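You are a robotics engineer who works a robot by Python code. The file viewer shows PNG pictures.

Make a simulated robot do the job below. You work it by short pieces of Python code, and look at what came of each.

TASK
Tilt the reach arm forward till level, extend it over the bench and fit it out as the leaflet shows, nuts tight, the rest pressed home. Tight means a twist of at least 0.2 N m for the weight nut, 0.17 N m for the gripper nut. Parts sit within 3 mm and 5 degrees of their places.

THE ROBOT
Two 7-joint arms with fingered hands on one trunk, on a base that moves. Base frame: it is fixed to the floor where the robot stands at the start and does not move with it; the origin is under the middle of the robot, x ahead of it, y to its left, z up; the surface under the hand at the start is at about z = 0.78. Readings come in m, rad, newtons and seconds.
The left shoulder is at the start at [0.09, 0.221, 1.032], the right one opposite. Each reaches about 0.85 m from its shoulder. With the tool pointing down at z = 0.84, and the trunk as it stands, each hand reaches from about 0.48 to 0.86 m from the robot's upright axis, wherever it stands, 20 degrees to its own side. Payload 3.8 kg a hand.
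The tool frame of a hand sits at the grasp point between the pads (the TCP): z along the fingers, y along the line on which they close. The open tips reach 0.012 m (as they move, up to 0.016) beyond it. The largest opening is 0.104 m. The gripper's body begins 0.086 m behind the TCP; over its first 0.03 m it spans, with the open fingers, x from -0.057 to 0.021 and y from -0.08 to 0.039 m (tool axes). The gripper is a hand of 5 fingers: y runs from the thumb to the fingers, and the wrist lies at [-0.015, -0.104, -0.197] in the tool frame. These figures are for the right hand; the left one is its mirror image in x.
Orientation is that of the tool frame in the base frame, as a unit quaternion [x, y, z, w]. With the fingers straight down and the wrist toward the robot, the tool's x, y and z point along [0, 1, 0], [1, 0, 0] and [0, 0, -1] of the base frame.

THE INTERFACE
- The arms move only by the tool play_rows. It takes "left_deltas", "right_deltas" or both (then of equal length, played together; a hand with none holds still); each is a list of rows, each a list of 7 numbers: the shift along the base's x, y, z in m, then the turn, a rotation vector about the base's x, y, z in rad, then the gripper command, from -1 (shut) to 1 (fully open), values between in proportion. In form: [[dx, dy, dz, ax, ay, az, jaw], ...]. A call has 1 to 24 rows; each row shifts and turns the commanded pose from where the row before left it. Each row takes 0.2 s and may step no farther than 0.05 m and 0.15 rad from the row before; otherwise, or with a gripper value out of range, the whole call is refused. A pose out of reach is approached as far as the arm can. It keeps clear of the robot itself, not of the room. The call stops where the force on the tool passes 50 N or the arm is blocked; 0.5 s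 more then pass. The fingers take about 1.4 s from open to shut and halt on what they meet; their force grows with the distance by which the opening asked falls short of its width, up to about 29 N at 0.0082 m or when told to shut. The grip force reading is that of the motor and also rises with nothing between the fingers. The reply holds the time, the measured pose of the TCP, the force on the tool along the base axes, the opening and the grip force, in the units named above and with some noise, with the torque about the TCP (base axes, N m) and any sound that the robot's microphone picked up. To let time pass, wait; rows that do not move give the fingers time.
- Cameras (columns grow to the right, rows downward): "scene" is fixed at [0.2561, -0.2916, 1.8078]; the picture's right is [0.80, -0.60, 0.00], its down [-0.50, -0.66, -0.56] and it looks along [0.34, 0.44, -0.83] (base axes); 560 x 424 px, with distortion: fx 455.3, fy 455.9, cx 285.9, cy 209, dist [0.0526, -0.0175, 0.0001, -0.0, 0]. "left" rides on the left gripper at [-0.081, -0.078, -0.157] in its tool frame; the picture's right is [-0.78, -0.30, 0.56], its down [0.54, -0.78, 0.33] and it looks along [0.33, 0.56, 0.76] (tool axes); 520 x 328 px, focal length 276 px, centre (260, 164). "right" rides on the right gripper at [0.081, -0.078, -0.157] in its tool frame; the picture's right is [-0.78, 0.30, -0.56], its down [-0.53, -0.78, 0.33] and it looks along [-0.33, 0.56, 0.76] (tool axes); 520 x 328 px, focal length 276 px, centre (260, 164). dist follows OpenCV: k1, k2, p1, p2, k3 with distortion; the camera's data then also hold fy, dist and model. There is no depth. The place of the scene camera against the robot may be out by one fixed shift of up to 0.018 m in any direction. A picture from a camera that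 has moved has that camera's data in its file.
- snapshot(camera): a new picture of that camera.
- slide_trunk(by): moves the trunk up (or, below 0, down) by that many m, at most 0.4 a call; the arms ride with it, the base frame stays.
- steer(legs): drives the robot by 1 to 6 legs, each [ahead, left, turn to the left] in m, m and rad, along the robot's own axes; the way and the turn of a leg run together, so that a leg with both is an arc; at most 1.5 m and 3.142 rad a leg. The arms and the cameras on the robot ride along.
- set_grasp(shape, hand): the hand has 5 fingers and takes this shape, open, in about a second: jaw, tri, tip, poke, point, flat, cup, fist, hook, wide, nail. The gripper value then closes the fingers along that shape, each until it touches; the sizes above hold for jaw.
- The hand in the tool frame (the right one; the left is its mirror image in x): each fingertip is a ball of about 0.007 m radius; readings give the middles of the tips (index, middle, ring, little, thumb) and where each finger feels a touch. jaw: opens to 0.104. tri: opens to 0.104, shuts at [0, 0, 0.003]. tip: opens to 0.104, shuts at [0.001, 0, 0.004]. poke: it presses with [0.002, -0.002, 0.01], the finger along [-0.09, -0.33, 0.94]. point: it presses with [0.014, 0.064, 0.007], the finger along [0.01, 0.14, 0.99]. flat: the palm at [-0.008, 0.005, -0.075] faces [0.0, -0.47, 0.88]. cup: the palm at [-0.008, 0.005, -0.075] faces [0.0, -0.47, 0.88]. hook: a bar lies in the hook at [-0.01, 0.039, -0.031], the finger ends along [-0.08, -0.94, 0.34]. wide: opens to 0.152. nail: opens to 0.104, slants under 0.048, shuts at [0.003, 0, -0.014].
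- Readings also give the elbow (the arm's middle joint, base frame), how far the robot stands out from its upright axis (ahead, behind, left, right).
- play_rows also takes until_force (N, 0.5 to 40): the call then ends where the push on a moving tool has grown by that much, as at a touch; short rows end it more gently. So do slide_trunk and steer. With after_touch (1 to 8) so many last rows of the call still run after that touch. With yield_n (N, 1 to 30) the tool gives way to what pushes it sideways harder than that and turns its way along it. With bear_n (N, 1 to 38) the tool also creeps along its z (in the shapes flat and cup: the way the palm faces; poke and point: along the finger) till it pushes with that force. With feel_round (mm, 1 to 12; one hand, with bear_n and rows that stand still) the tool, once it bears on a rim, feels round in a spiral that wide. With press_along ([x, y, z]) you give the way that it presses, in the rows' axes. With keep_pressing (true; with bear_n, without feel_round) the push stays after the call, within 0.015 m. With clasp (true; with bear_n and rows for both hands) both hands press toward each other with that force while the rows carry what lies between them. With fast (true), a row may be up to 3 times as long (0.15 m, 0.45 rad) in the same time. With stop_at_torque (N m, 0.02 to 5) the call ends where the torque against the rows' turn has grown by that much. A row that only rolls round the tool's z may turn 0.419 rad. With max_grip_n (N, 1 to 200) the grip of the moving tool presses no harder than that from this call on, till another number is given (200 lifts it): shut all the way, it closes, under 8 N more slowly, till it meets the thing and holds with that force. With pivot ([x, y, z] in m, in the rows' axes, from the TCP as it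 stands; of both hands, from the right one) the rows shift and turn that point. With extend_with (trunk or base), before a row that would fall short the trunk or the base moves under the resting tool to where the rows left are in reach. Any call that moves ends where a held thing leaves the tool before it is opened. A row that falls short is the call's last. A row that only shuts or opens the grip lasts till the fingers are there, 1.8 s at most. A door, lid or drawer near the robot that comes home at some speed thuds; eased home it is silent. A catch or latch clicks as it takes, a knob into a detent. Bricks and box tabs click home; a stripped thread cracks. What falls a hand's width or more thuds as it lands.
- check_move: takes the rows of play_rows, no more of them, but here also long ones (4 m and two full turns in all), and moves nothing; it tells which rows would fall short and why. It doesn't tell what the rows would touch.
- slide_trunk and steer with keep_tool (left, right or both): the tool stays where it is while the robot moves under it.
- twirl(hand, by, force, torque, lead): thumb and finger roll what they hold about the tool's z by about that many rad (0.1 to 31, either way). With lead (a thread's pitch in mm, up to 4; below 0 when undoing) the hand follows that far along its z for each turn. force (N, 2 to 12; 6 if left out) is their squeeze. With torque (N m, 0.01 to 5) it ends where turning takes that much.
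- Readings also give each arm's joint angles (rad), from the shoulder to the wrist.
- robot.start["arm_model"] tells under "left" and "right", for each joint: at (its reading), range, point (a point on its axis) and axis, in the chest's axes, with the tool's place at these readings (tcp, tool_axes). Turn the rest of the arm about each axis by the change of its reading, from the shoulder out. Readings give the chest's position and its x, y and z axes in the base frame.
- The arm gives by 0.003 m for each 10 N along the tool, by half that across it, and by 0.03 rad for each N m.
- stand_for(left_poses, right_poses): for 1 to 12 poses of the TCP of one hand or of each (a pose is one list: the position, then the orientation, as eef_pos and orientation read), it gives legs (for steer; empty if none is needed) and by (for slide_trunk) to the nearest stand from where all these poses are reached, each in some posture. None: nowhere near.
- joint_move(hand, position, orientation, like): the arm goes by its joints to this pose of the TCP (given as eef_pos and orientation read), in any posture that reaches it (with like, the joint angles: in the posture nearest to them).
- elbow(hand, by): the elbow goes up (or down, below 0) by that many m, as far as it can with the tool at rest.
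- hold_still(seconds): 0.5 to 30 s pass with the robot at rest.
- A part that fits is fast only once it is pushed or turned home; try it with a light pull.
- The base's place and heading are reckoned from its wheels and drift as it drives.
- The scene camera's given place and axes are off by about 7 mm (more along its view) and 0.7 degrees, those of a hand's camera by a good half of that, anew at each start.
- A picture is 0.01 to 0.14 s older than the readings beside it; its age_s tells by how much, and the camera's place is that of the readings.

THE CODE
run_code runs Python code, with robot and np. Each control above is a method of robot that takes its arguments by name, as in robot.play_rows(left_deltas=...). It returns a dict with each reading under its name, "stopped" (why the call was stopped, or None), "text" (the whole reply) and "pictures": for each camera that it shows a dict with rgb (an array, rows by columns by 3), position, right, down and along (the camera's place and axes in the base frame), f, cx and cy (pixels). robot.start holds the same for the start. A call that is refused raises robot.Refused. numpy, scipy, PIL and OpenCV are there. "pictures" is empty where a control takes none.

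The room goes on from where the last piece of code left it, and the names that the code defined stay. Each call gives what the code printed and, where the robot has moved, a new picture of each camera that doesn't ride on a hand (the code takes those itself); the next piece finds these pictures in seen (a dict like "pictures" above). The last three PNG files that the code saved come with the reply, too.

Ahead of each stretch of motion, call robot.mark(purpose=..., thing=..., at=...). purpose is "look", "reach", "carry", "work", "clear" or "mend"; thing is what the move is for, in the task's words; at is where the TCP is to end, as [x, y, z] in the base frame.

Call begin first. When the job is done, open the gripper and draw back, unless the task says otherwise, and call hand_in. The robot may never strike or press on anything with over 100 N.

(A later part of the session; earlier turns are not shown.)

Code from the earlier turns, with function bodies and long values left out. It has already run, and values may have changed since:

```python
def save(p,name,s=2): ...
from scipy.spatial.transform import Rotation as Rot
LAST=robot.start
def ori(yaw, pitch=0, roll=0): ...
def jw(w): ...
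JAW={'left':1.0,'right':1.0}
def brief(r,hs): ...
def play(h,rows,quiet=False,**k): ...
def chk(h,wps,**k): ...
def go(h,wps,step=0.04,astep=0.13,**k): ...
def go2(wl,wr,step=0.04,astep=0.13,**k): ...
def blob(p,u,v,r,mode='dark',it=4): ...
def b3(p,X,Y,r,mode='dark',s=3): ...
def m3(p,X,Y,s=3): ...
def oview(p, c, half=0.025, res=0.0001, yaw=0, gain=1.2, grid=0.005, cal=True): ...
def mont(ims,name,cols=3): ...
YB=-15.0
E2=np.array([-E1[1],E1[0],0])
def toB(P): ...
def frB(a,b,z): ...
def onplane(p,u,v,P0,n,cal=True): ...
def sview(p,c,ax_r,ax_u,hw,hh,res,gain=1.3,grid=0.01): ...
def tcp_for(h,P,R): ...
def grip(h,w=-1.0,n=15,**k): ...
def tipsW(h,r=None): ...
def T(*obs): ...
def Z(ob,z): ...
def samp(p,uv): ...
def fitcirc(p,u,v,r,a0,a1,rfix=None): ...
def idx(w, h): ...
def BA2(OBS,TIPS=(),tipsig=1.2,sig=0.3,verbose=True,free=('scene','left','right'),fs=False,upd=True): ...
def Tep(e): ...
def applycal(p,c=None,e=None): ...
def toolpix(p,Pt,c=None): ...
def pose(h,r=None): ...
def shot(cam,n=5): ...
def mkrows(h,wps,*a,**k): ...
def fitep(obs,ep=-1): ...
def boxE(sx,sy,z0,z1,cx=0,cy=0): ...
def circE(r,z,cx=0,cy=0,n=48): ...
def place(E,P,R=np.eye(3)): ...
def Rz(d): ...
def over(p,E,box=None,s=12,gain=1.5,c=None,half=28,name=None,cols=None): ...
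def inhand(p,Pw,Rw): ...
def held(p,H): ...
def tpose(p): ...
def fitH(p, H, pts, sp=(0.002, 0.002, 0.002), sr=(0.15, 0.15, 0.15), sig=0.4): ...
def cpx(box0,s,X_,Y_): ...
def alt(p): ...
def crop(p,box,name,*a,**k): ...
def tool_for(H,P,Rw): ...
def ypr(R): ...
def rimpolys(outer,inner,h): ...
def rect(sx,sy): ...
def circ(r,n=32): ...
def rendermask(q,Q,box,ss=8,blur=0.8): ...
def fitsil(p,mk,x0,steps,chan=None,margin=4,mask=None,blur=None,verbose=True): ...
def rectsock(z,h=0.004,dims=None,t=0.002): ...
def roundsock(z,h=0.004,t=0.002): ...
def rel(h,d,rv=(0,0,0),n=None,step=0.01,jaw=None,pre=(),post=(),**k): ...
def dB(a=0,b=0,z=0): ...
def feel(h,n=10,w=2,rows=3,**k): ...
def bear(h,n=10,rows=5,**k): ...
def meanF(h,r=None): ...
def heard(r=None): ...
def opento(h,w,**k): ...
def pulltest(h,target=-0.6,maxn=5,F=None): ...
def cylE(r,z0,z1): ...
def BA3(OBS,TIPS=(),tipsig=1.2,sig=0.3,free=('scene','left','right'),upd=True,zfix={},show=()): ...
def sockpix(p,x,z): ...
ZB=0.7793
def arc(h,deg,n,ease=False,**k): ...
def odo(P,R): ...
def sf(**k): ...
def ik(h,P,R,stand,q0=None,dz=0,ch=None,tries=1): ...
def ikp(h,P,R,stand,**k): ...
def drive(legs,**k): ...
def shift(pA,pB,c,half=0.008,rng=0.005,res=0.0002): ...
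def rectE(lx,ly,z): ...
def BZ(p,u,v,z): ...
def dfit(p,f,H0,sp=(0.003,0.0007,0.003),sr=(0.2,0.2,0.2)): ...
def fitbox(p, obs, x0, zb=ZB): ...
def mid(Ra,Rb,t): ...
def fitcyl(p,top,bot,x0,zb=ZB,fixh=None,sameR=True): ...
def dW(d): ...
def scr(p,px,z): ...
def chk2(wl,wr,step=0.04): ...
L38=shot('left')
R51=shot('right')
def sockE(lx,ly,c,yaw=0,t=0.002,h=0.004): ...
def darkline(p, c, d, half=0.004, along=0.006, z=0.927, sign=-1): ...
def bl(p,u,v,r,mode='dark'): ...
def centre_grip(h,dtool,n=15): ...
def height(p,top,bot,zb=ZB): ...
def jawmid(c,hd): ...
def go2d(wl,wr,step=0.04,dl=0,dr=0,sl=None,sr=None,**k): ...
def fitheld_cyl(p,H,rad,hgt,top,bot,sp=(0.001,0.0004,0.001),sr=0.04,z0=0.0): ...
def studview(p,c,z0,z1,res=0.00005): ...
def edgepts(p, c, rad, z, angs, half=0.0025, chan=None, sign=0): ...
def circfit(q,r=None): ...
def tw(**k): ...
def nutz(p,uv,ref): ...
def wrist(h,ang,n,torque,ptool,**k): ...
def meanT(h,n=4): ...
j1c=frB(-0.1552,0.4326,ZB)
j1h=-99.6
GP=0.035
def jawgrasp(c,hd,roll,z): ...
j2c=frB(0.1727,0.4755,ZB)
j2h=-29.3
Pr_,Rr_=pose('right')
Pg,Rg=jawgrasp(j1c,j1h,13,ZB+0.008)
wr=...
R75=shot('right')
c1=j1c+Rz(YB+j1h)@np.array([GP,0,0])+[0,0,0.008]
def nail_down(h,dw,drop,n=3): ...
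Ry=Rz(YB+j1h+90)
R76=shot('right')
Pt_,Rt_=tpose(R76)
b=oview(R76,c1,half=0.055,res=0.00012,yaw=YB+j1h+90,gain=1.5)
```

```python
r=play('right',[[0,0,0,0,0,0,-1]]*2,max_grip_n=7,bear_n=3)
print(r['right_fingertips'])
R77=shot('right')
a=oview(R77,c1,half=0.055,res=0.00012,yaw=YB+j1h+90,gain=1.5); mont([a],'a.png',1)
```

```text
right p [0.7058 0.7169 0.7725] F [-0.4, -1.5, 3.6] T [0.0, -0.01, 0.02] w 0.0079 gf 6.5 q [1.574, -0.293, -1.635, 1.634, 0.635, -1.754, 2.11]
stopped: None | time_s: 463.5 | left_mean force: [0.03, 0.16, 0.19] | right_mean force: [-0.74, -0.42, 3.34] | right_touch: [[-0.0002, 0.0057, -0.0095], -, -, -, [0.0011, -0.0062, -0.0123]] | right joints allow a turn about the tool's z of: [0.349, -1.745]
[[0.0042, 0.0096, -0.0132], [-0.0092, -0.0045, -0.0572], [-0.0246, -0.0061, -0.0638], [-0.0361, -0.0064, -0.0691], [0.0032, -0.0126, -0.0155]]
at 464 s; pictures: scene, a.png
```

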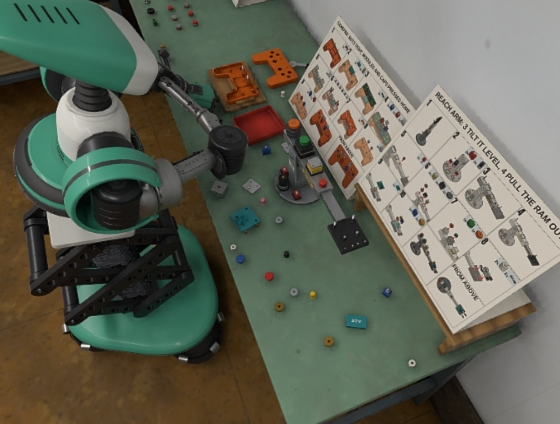

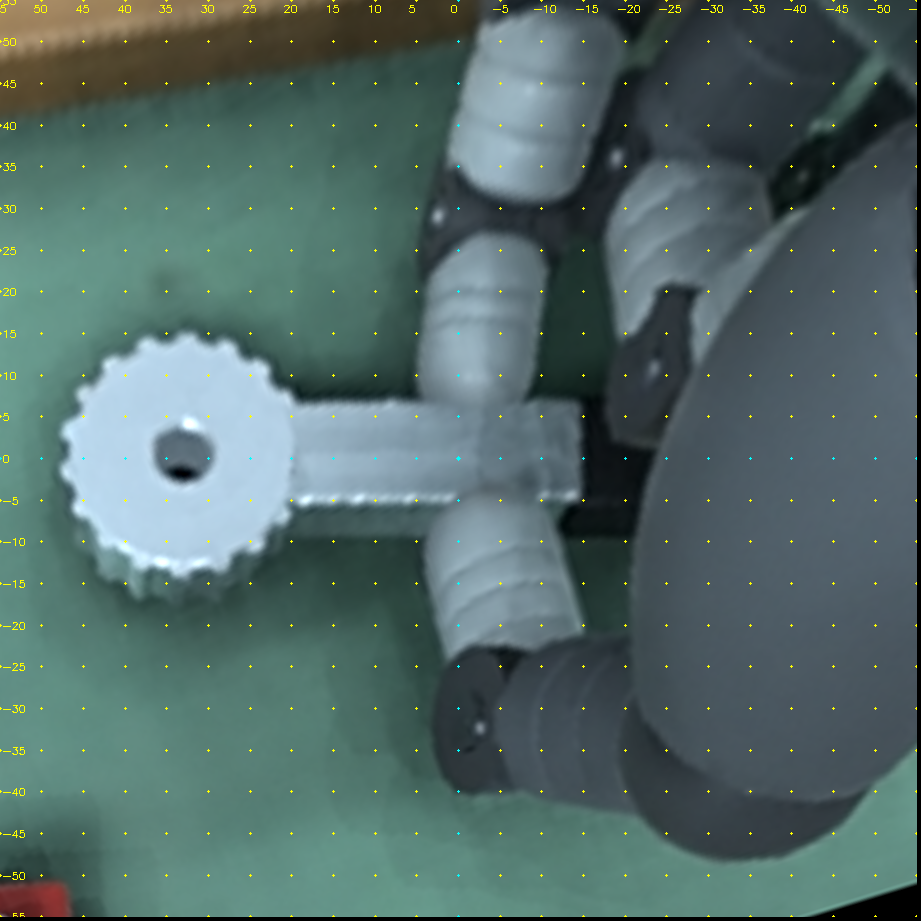

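```python
rc=c1+Ry@np.array([0.0006,0.0329,0])
HJ=inhand(R77,rc,Rz(YB+j1h-0.5))   # origin: ring hole on top face, x toward the pad
JAWM=circE(0.0035,0)+circE(0.0142,0)+circE(0.0035,-0.008) if isinstance(circE(0.0035,0),list) else [circE(0.0035,0),circE(0.0142,0),circE(0.0035,-0.008)]
JAWM=JAWM+boxE(0.0505,0.012,-0.008,0,0.0128+0.02525,0)+[np.array([[0.0478,-0.006,0],[0.0478,0.006,0]])]
robot.mark(purpose='carry',thing='jaw',at=[float(x) for x in frB(0.018,-0.309,0.902)])
r=play('right',[[0,0,0.008,0,0,0,-1]]*4)
R78=shot('right')
a=over(R77,place(JAWM,*held(R77,HJ)),box=(190,150,310,250),s=7,name='/tmp/x.png',gain=1.3)
b=over(R78,place(JAWM,*held(R78,HJ)),box=(190,150,310,250),s=7,name='/tmp/x.png',gain=1.3)
mont([a,b],'a.png',2)
```

```text
right p [0.707  0.7168 0.8033] F [0.5, 0.9, 0.1] T [0.01, 0.01, 0.01] w 0.0066 gf 3.1 q [1.604, -0.298, -1.567, 1.649, 0.663, -1.805, 2.077]
stopped: None | time_s: 464.8 | right_touch: [[0.0024, 0.0051, -0.0133], -, -, -, [0.0028, -0.0069, -0.0141]] | right joints allow a turn about the tool's z of: [0.349, -1.745]
at 465 s; pictures: scene, x.png, a.png
```

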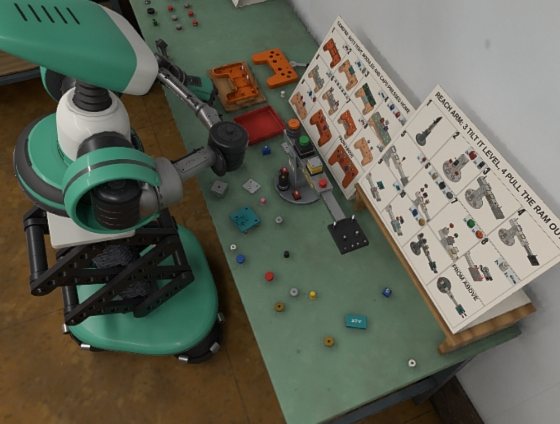

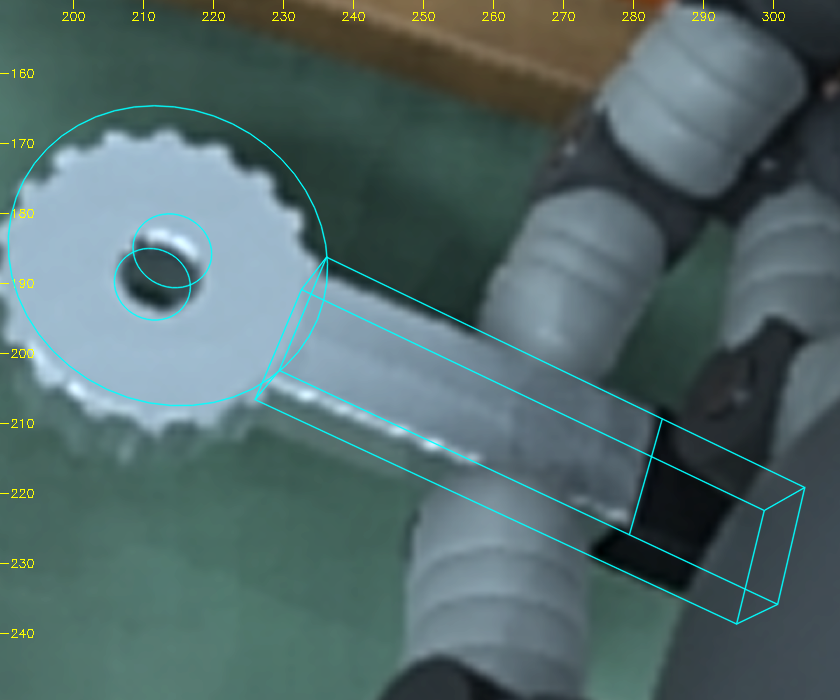

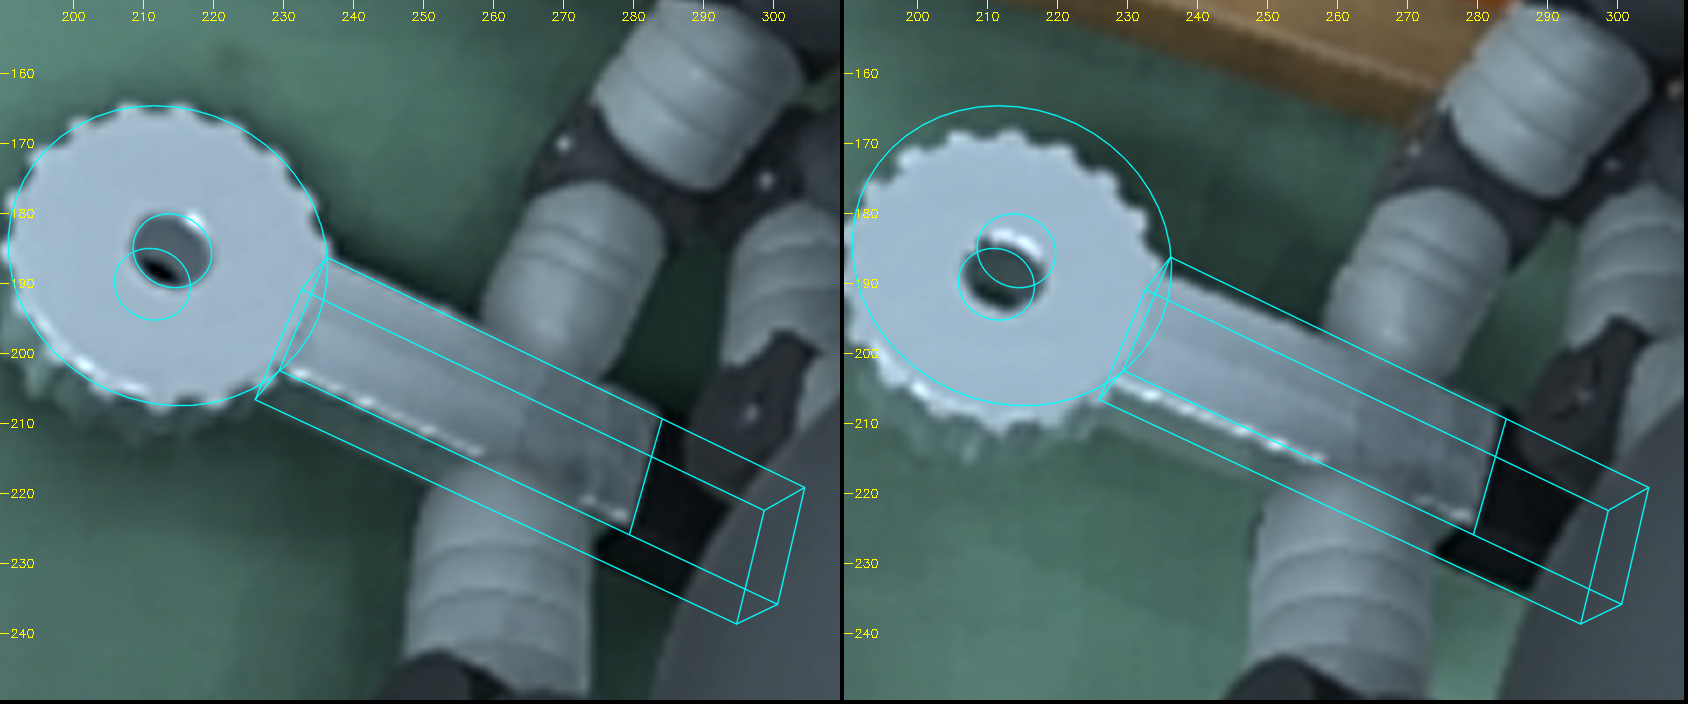

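```python
r=play('right',[[0,0,0,0,0,0,-1]]*4,max_grip_n=12)
R79=shot('right'); print(r['right_fingertips'])
b=over(R79,place(JAWM,*held(R79,HJ)),box=(180,150,310,250),s=9,name='a.png',gain=1.3)
```

```text
right p [0.7071 0.7168 0.8032] F [-0.6, -0.1, -0.8] T [0.02, 0.01, -0.05] w 0.0073 gf 5.3 q [1.604, -0.298, -1.567, 1.649, 0.663, -1.805, 2.077]
stopped: None | time_s: 465.6 | left_mean force: [-0.03, 0.0, 0.45] | right_mean force: [0.28, 0.03, -0.11] | right_touch: [[0.0019, 0.0053, -0.0115], -, -, -, [0.0034, -0.0064, -0.0139]] | right joints allow a turn about the tool's z of: [0.349, -1.745]
[[0.0043, 0.0101, -0.0141], [-0.0092, -0.0029, -0.0572], [-0.0253, -0.0045, -0.0646], [-0.0366, -0.0064, -0.0689], [0.0026, -0.0128, -0.0158]]
at 466 s; pictures: scene, a.png
```

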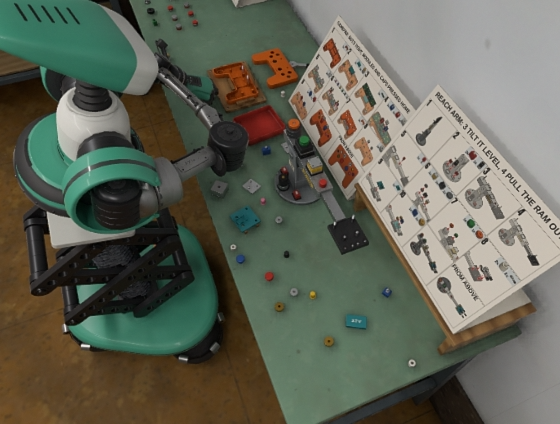

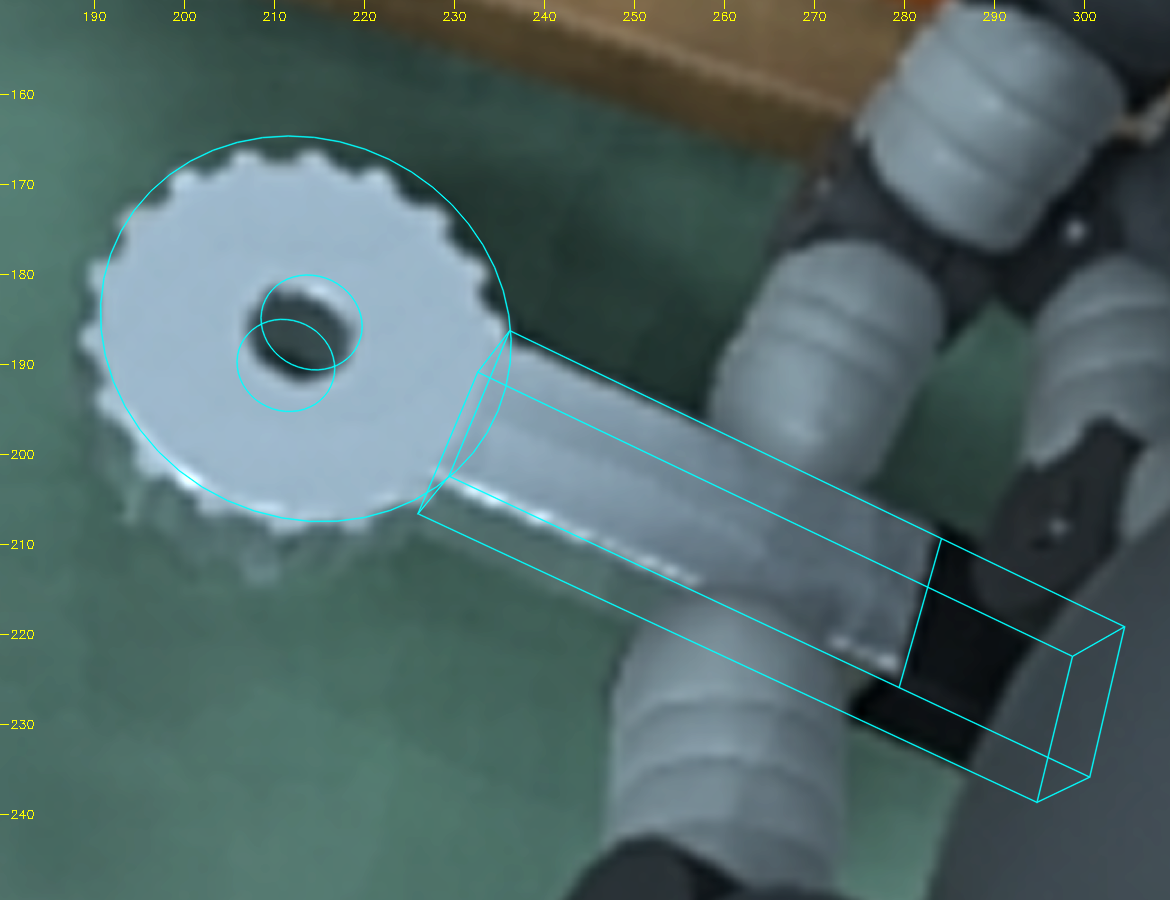

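```python
pts=[((0,0,0),212.7,186.4),((0.0478,0.006,0),284.0,208.3),((0.0478,-0.006,0),279.2,224.5)]
HJ2=fitH(R79,HJ,pts,sp=(0.001,0.001,0.002),sr=(0.03,0.05,0.02))
PtJ,RtJ=tool_for(HJ,frB(0.036,-0.274,0.941),Rz(YB-90))
print(toB(PtJ),ypr(RtJ))
Pr_,Rr_=pose('right')
wr=[(frB(-0.13,0.30,0.88),Rr_,-1),(frB(-0.07,0.14,1.0),mid(Rr_,RtJ,0.5),-1),(frB(-0.05,-0.08,1.0),RtJ,-1),(frB(0.0,-0.27,0.965),RtJ,-1),(PtJ+[0,0,0.012],RtJ,-1),(PtJ,RtJ,-1)]
rows=mkrows('right',wr,0.04,0.13); print(len(rows))
print(robot.check_move(right_deltas=rows)['text'].split('\n')[0][:300])
```

```text
dH mm [-0.5 -0.2 -1.6] deg [-0.1 -2.5  0.8] res [ 0.1 -0.2 -0.2 -0.2  0.2  0.3]
[ 0.03713889 -0.30993885  0.92581538] [ 0.2  0.  13. ]
22
every row is in reach
at 466 s; pictures: scene
```

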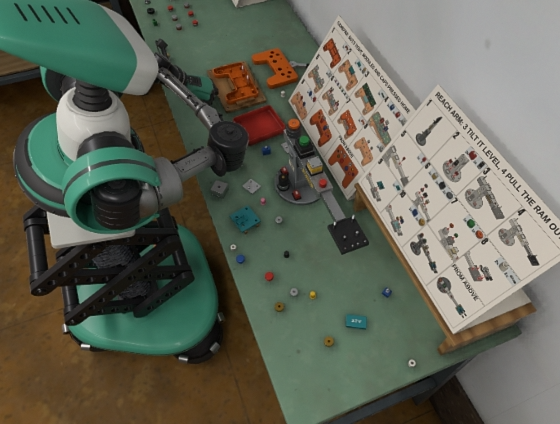

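```python
play('right',rows)
R80=shot('right'); S32=shot('scene')
save(R80,'a.png',3)
def plateE():
    E=[]
    for a_,b_ in [(-0.014,-0.274),(0.018,-0.274)]: E+=place(cylE(0.003,0,0.014),frB(a_,b_,0.908))
    for a_,b_ in [(-0.020,-0.2375),(0.026,-0.2375)]: E+=place(cylE(0.003,0,0.029),frB(a_,b_,0.908))
    for a_ in (0.027,0.008,-0.005,-0.023): E+=place(cylE(0.0015,0,0.007),frB(a_,-0.297,0.908))
    return E
over(R80,place(JAWM,*held(R80,HJ2))+plateE(),box=(140,140,310,290),s=7,name='b.png',gain=1.6)
```

```text
right p [ 0.7132 -0.0182  0.9268] F [0.1, 0.0, 0.3] T [0.0, 0.01, -0.01] w 0.006 gf 5.9 q [1.573, 1.48, -1.045, 1.559, 1.689, -1.155, 0.133]
stopped: None | time_s: 470.5 | right_touch: [[0.0015, 0.0041, -0.011], -, -, -, [0.0022, -0.0084, -0.012]] | right joints allow a turn about the tool's z of: [2.443, -1.396]
at 470 s; pictures: scene, a.png, b.png
```

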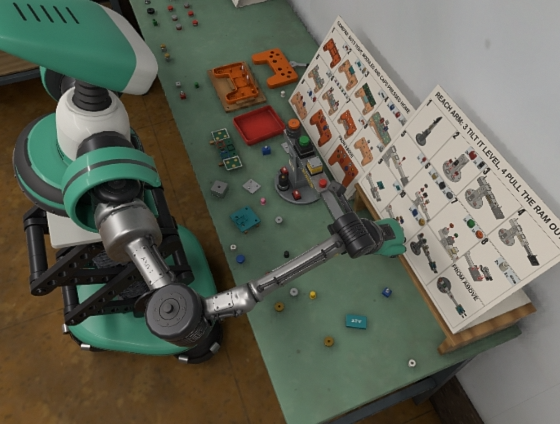

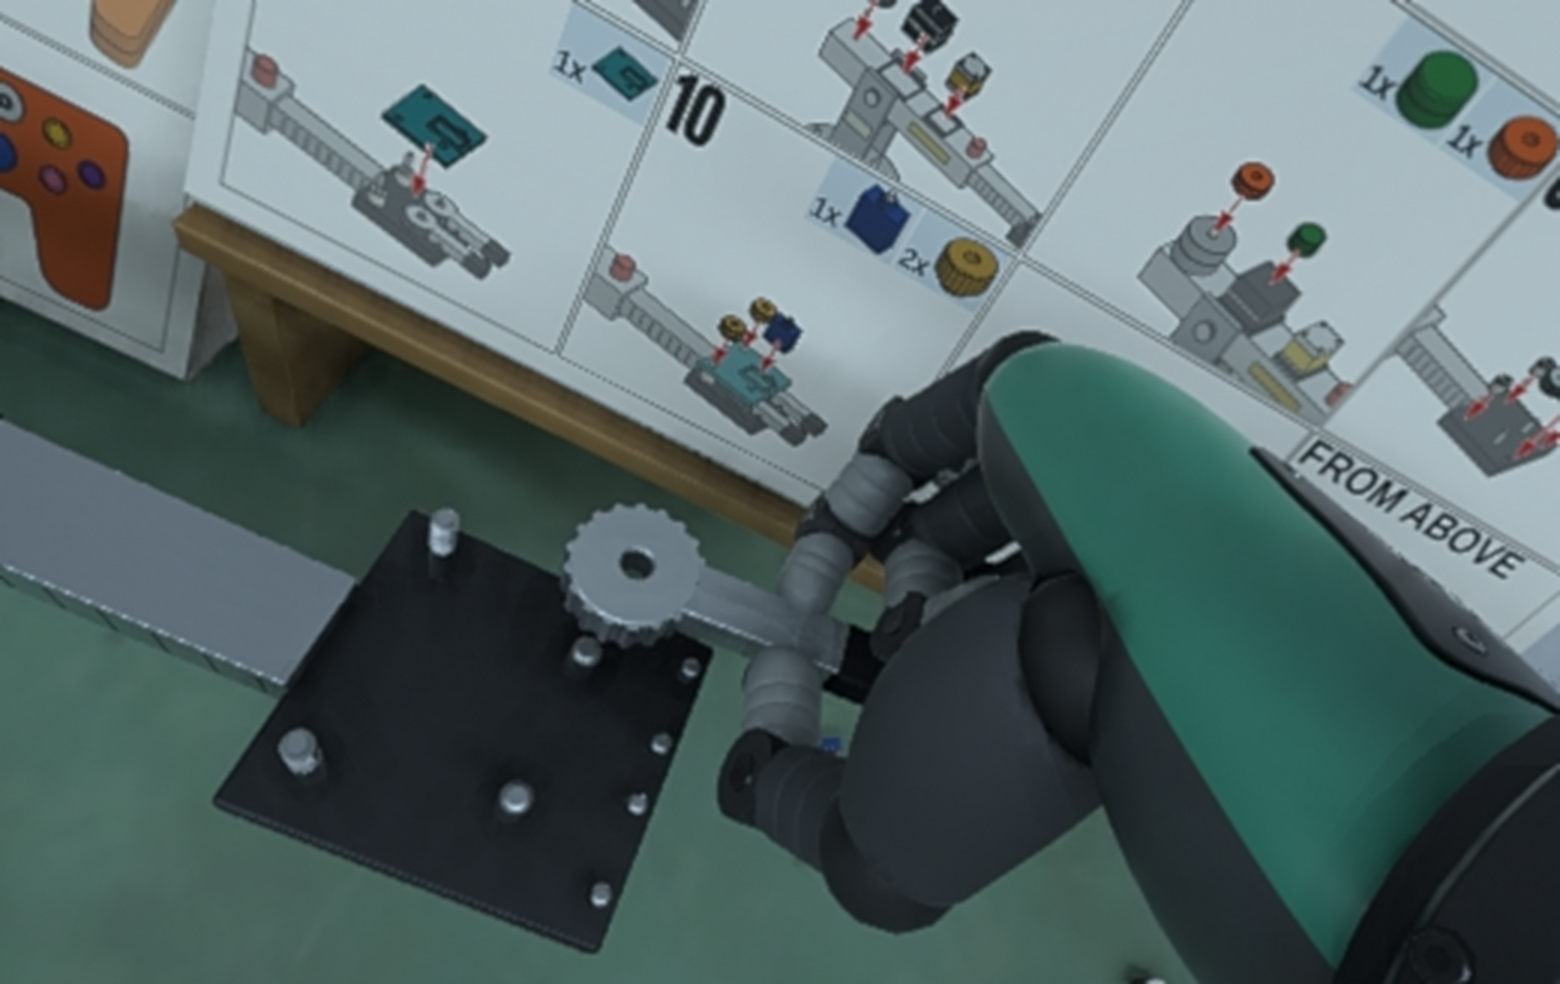

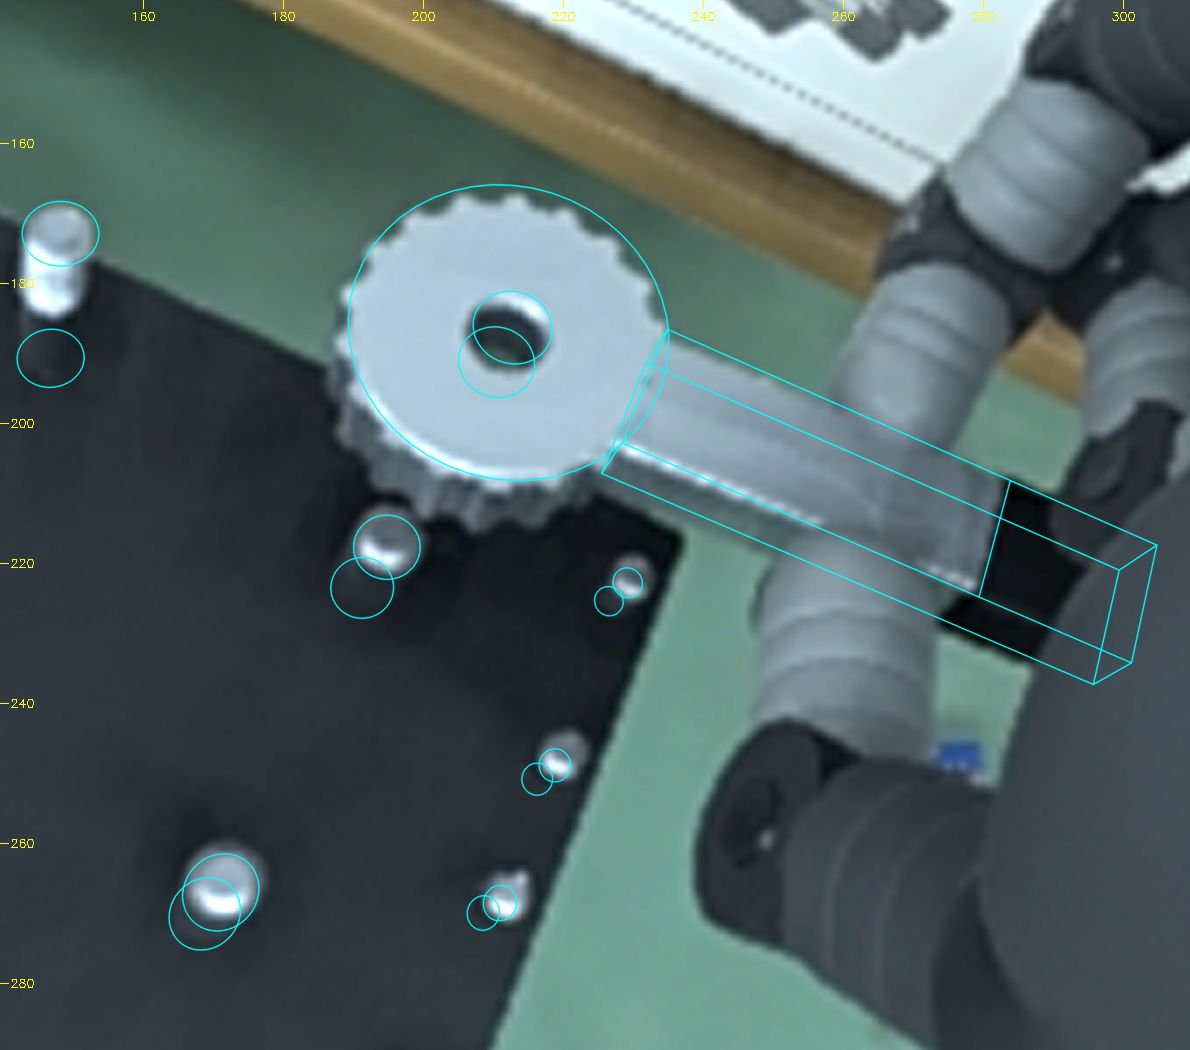

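```python
crop(R80,(160,160,250,280),'a.png',s=11,gain=2.5)
T((R80,195.0,216.0),(R51,191.3,100.0),(L38,486.7,130.3))
T((R80,171.9,264.6),(R51,177.5,121.3),(L38,516.0,157.5))
T((R80,147.9,172.8),(R51,166.8,65.8),(L38,447.0,132.3))
for nm,uv,z in [('peg',(195.0,216.0),0.922),('peg2',(171.9,264.6),0.922),('p1',(230.3,221.5),0.917),('p2',(220.7,246.6),0.917),('p3',(212.7,266.6),0.917),('p4',(200.3,297.3),0.917)]: print(nm,BZ(R80,*uv,z))
pts=[((0,0,0),212.0,187.2),((0.0478,0.006,0),284.0,208.3),((0.0478,-0.006,0),278.8,224.5)]
HJ3=fitH(R80,HJ,pts,sp=(0.001,0.001,0.003),sr=(0.05,0.08,0.02))
P_,R_=held(R80,HJ3); print(toB(P_)*1000,toB(P_-R_[:,2]*0.008)*1000,Rot.from_matrix(Rz(-YB)@R_).as_euler('ZYX',degrees=True))
```

```text
[0.7061 0.0233 0.9244] [ 0.0179 -0.2738  0.9244] [[0.1, 0.6], [0.2, -0.3], [-0.3, 0.2]]
[0.6761 0.0311 0.9244] [-0.0131 -0.274   0.9244] [[0.3, 0.2], [0.0, -0.2], [-0.0, 0.3]]
[0.7221 0.0561 0.9374] [ 0.0249 -0.238   0.9374] [[0.1, 1.7], [0.3, -0.8], [-0.6, 0.0]]
peg [  19.  -273.7  922. ]
peg2 [ -12.7 -273.8  922. ]
p1 [  27.4 -297.1  917. ]
p2 [   9.3 -297.3  917. ]
p3 [  -4.  -297.3  917. ]
p4 [ -22.3 -297.2  917. ]
dH mm [-0.6 -0.1 -3.3] deg [ 0.3 -5.1  0.4] res [ 0.1 -0.1 -0.3 -0.2  0.3  0.3]
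[  34.71575254 -274.8890047   938.46618407] [  34.73155935 -275.61085842  930.49883336] [-8.96417415e+01 -5.17755209e+00  8.08796919e-02]
at 470 s; pictures: a.png
```

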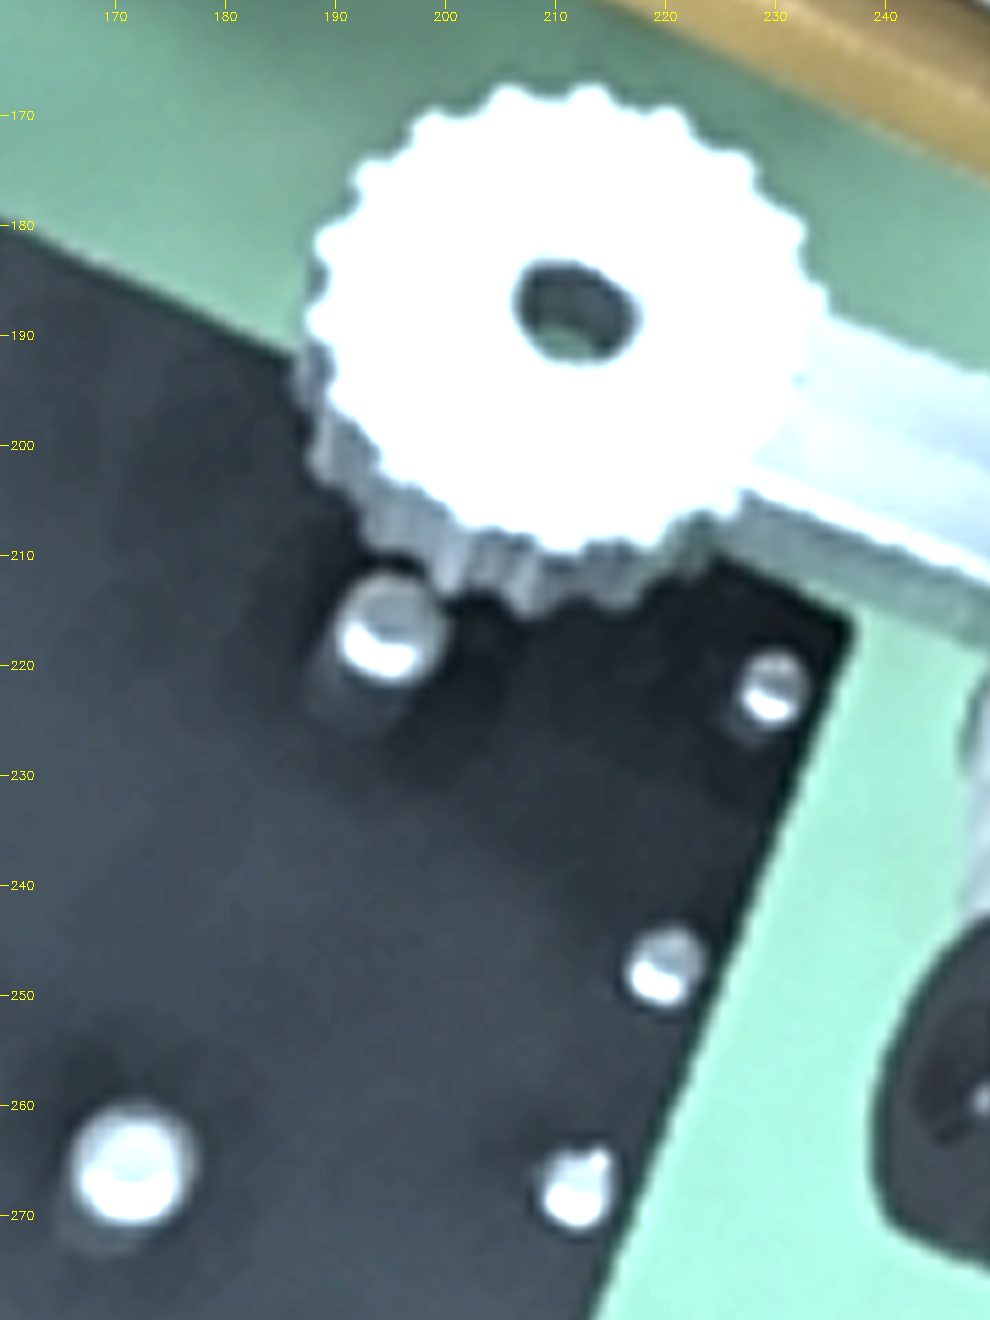

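```python
def rows_to(h,p,H,Pw,Rw,n):
    Pt,Rt=tool_for(H,Pw,Rw); P0,R0_=tpose(p)
    d=dW(Pt-P0); rv=dW(Rot.from_matrix(Rt@R0_.T).as_rotvec())
    return [[*map(float,d/n),*map(float,rv/n),JAW[h]]]*n
rows=rows_to('right',R80,HJ3,frB(0.0182,-0.2736,0.9338),Rz(YB-90),2); print(np.round(rows[0],4))
play('right',rows)
R81=shot('right')
over(R81,place(JAWM,*held(R81,HJ3)),box=(175,155,295,260),s=10,name='b.png',gain=1.3)
crop(R81,(195,170,230,205),'a.png',s=24,gain=1.3)
P_,R_=held(R81,HJ3); print(toB(P_)*1000,Rot.from_matrix(Rz(-YB)@R_).as_euler('ZYX',degrees=True))
print(shift(R80,R81,frB(-0.013,-0.274,0.924),half=0.006))
```

```text
[-0.0078  0.0034 -0.004   0.0438 -0.0109 -0.0032 -1.    ]
right p [ 0.6989 -0.0115  0.9169] F [-0.4, -0.2, 0.0] T [0.0, -0.05, 0.04] w 0.0063 gf 5.5 q [1.529, 1.553, -1.061, 1.592, 1.817, -1.093, 0.115]
stopped: None | time_s: 471.4 | right_touch: [[0.0019, 0.0046, -0.0115], -, -, -, [0.0026, -0.0081, -0.0123]] | right joints allow a turn about the tool's z of: [2.443, -1.396]
[  19.90386133 -272.59087466  932.72839206] [-9.00608505e+01 -1.47976104e-02  1.71335471e-01]
  shift [0.5  0.86] q 0.97
[0.00050194 0.00085744]
at 471 s; pictures: scene, b.png, a.png
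```

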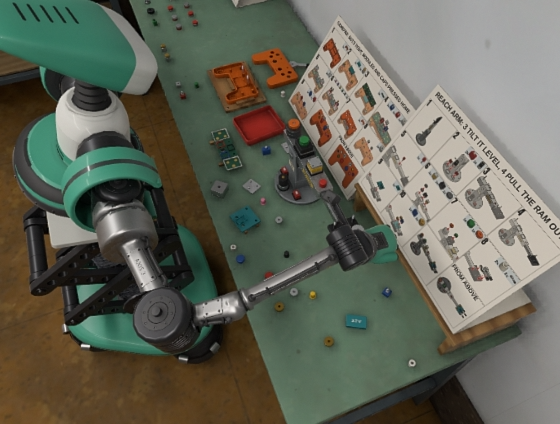

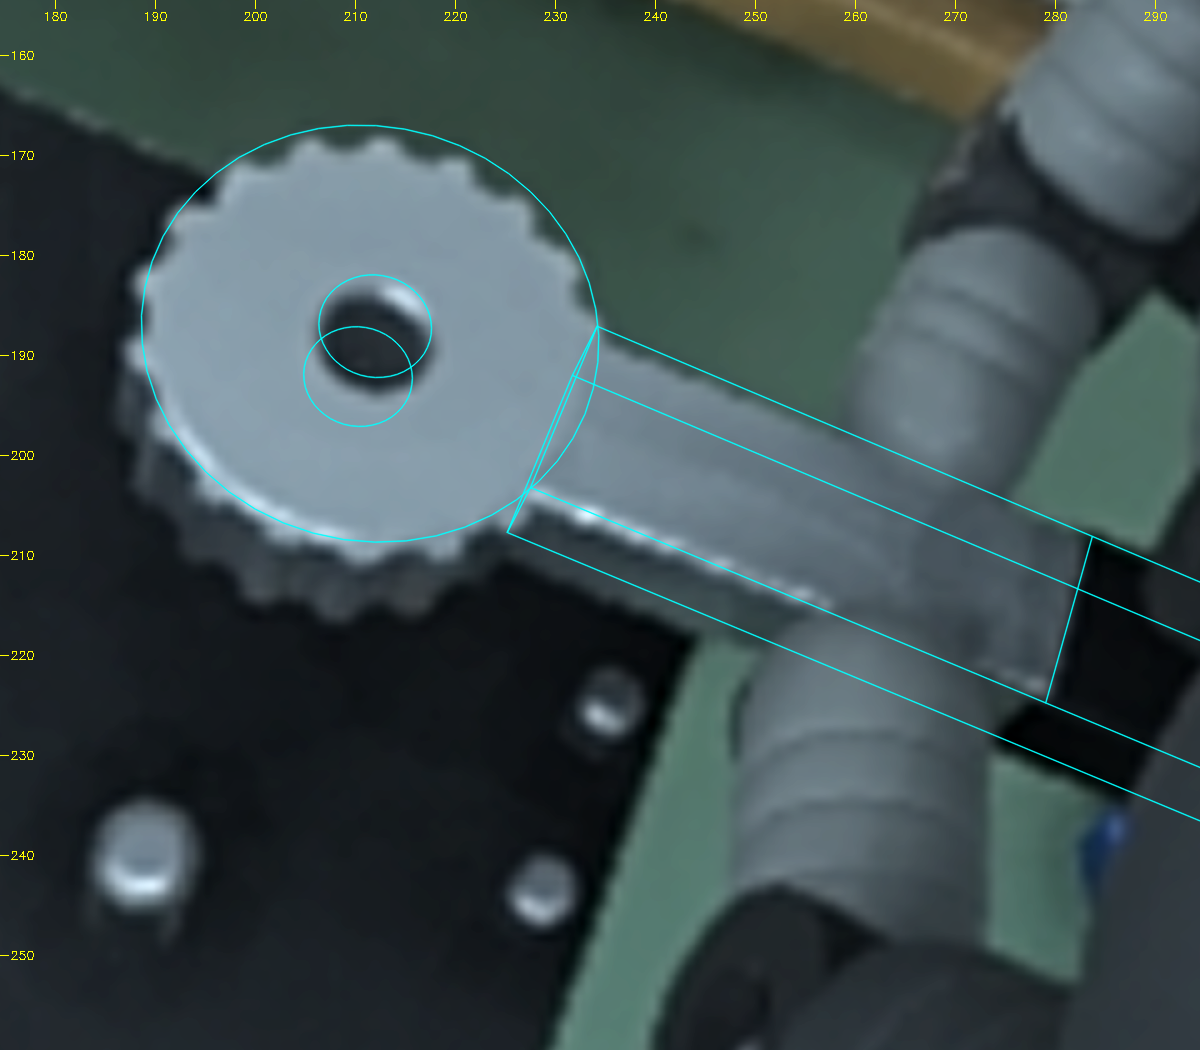

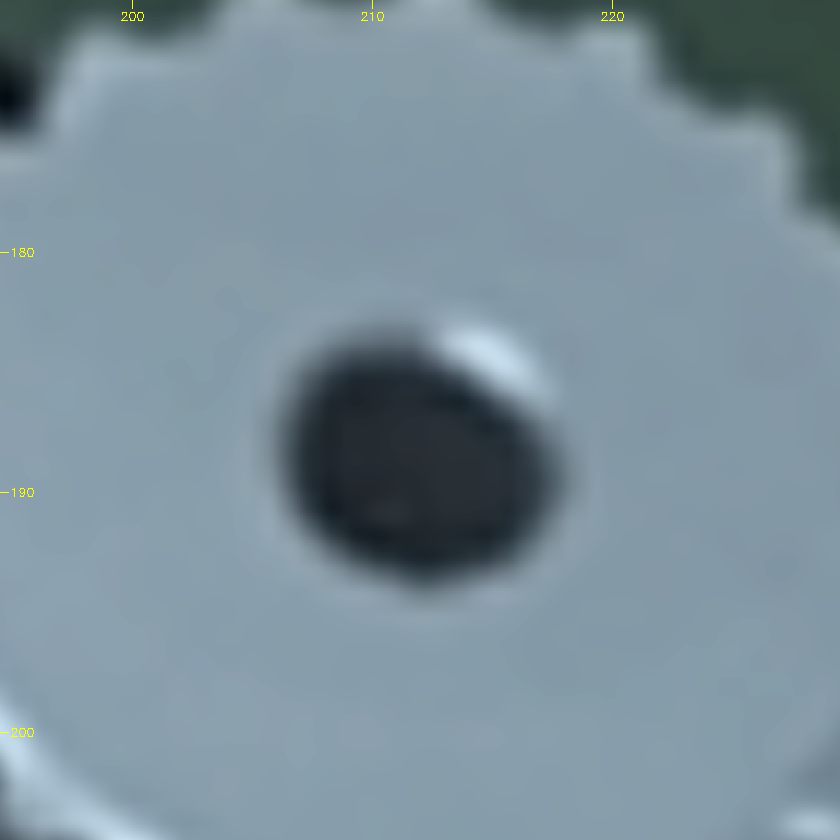

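```python
print(BZ(R81,211.8,188.3,0.932))
d=dW(dB(-0.0006,-0.0001,0))
play('right',[[*map(float,d),0,0,0,-1],[0,0,-0.002,0,0,0,-1],[0,0,-0.002,0,0,0,-1]])
R82=shot('right')
over(R82,place(JAWM,*held(R82,HJ3)),box=(175,155,295,260),s=10,name='b.png',gain=1.3)
```

```text
[  19.4 -272.7  932. ]
right p [ 0.6982 -0.011   0.9148] F [-0.2, 0.0, -0.8] T [0.0, 0.02, 0.01] w 0.0063 gf 5.2 q [1.522, 1.559, -1.066, 1.597, 1.82, -1.082, 0.113]
stopped: None | time_s: 472.3 | right_touch: [[0.0025, 0.0042, -0.012], -, -, -, [0.0021, -0.0074, -0.0131]] | right joints allow a turn about the tool's z of: [2.443, -1.396]
at 472 s; pictures: scene, b.png
```

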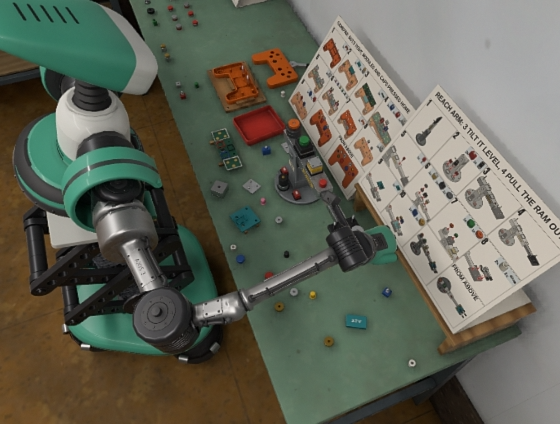

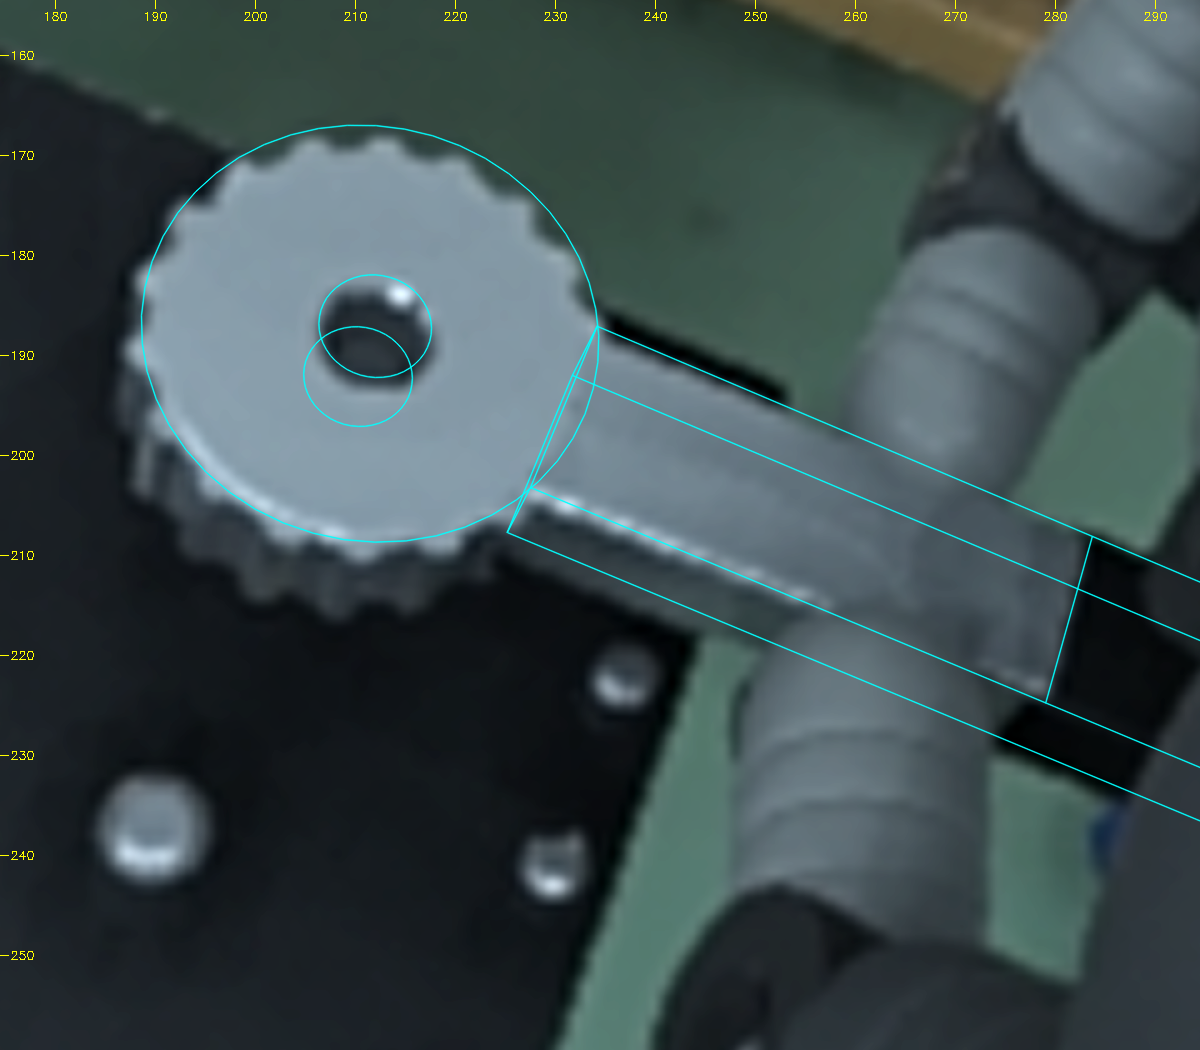

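```python
play('right',[[0,0,-0.002,0,0,0,-1]]*3)
R83=shot('right')
P_,R_=held(R83,HJ3); print(toB(P_)*1000)
over(R83,place(JAWM,*held(R83,HJ3)),box=(175,155,295,260),s=10,name='b.png',gain=1.3)
```

```text
right p [ 0.6979 -0.0116  0.9072] F [0.0, -0.5, 0.5] T [-0.01, -0.01, 0.01] w 0.0063 gf 5.5 q [1.51, 1.564, -1.073, 1.602, 1.824, -1.061, 0.108]
stopped: None | time_s: 473.4 | right_touch: [[0.0021, 0.0043, -0.0123], -, -, -, [0.0023, -0.0078, -0.0139]] | right joints allow a turn about the tool's z of: [2.618, -1.571]
[  18.17791399 -273.10776198  923.20222773]
at 473 s; pictures: scene, b.png
```

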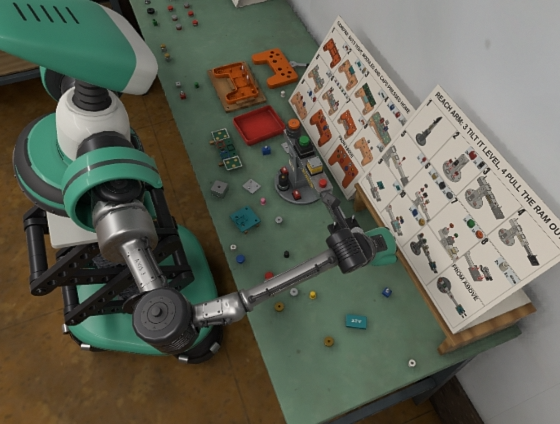

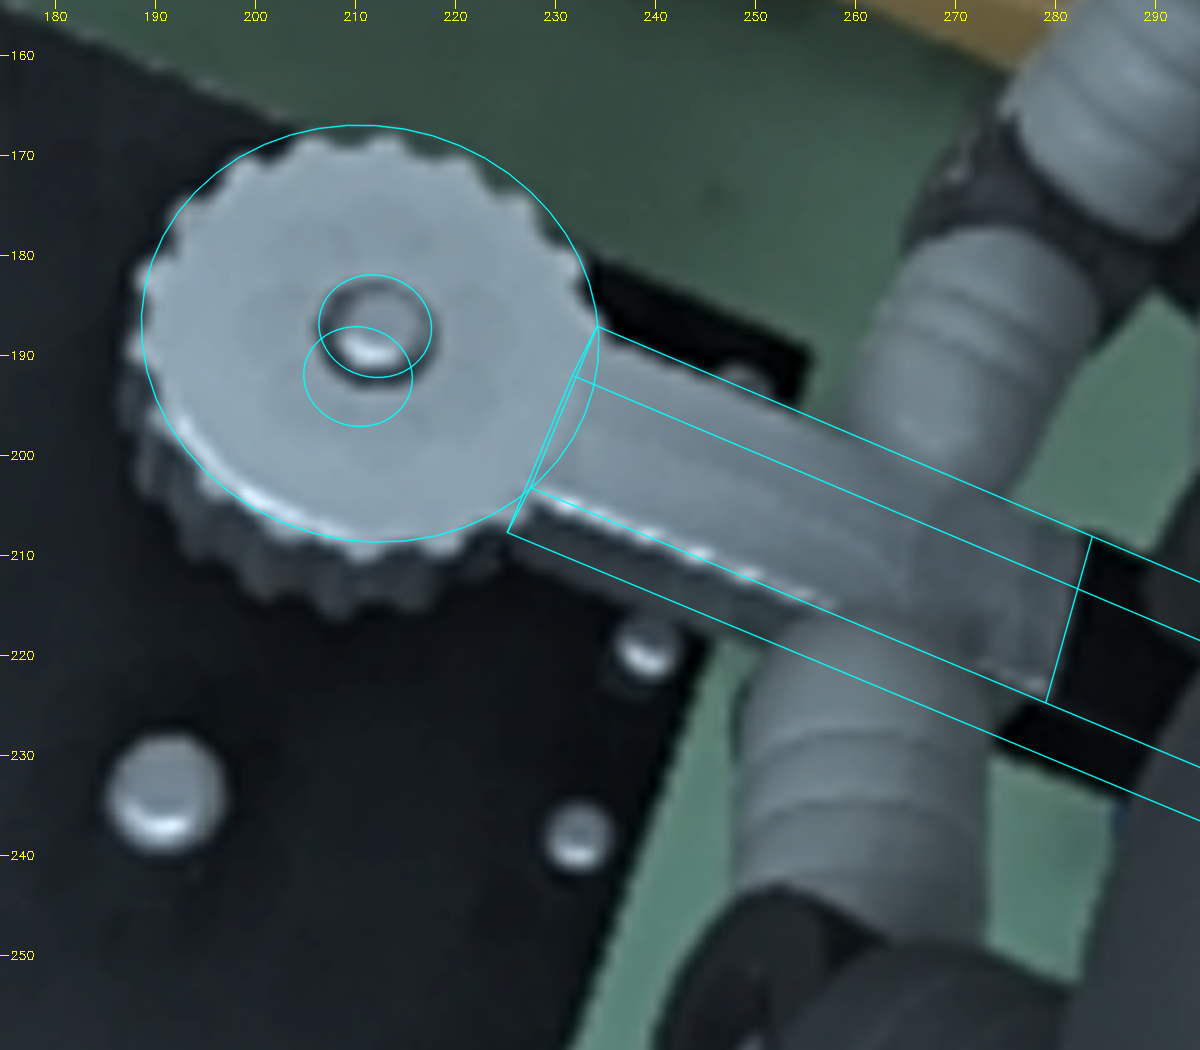

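```python
r=play('right',[[0,0,-0.002,0,0,0,-1]]*6,until_force=2)
R84=shot('right')
P_,R_=held(R84,HJ3); print(toB(P_)*1000)
over(R84,place(JAWM,*held(R84,HJ3)),box=(175,155,295,260),s=10,name='b.png',gain=1.3)
```

```text
right p [ 0.6975 -0.0108  0.9051] F [0.2, 0.2, 1.0] T [0.03, -0.03, 0.0] w 0.0068 gf 7.2 q [1.504, 1.562, -1.073, 1.6, 1.824, -1.056, 0.106]
stopped: stopped in row 3 (right hand): the force on the tool changed by as much as was asked; the commanded pose now lies on the row's line, as far along as the tool got | time_s: 474.6 | right_touch: [[0.0009, 0.0038, -0.0113], -, -, -, [0.0022, -0.0072, -0.0139]] | right joints allow a turn about the tool's z of: [2.618, -1.396] | stopped in row 3 (right hand): the force on the tool changed by as much as was asked; the commanded pose now lies on the row's line, as far along as the tool got
[  18.71720344 -272.64077613  920.42125139]
at 475 s; pictures: scene, b.png
```

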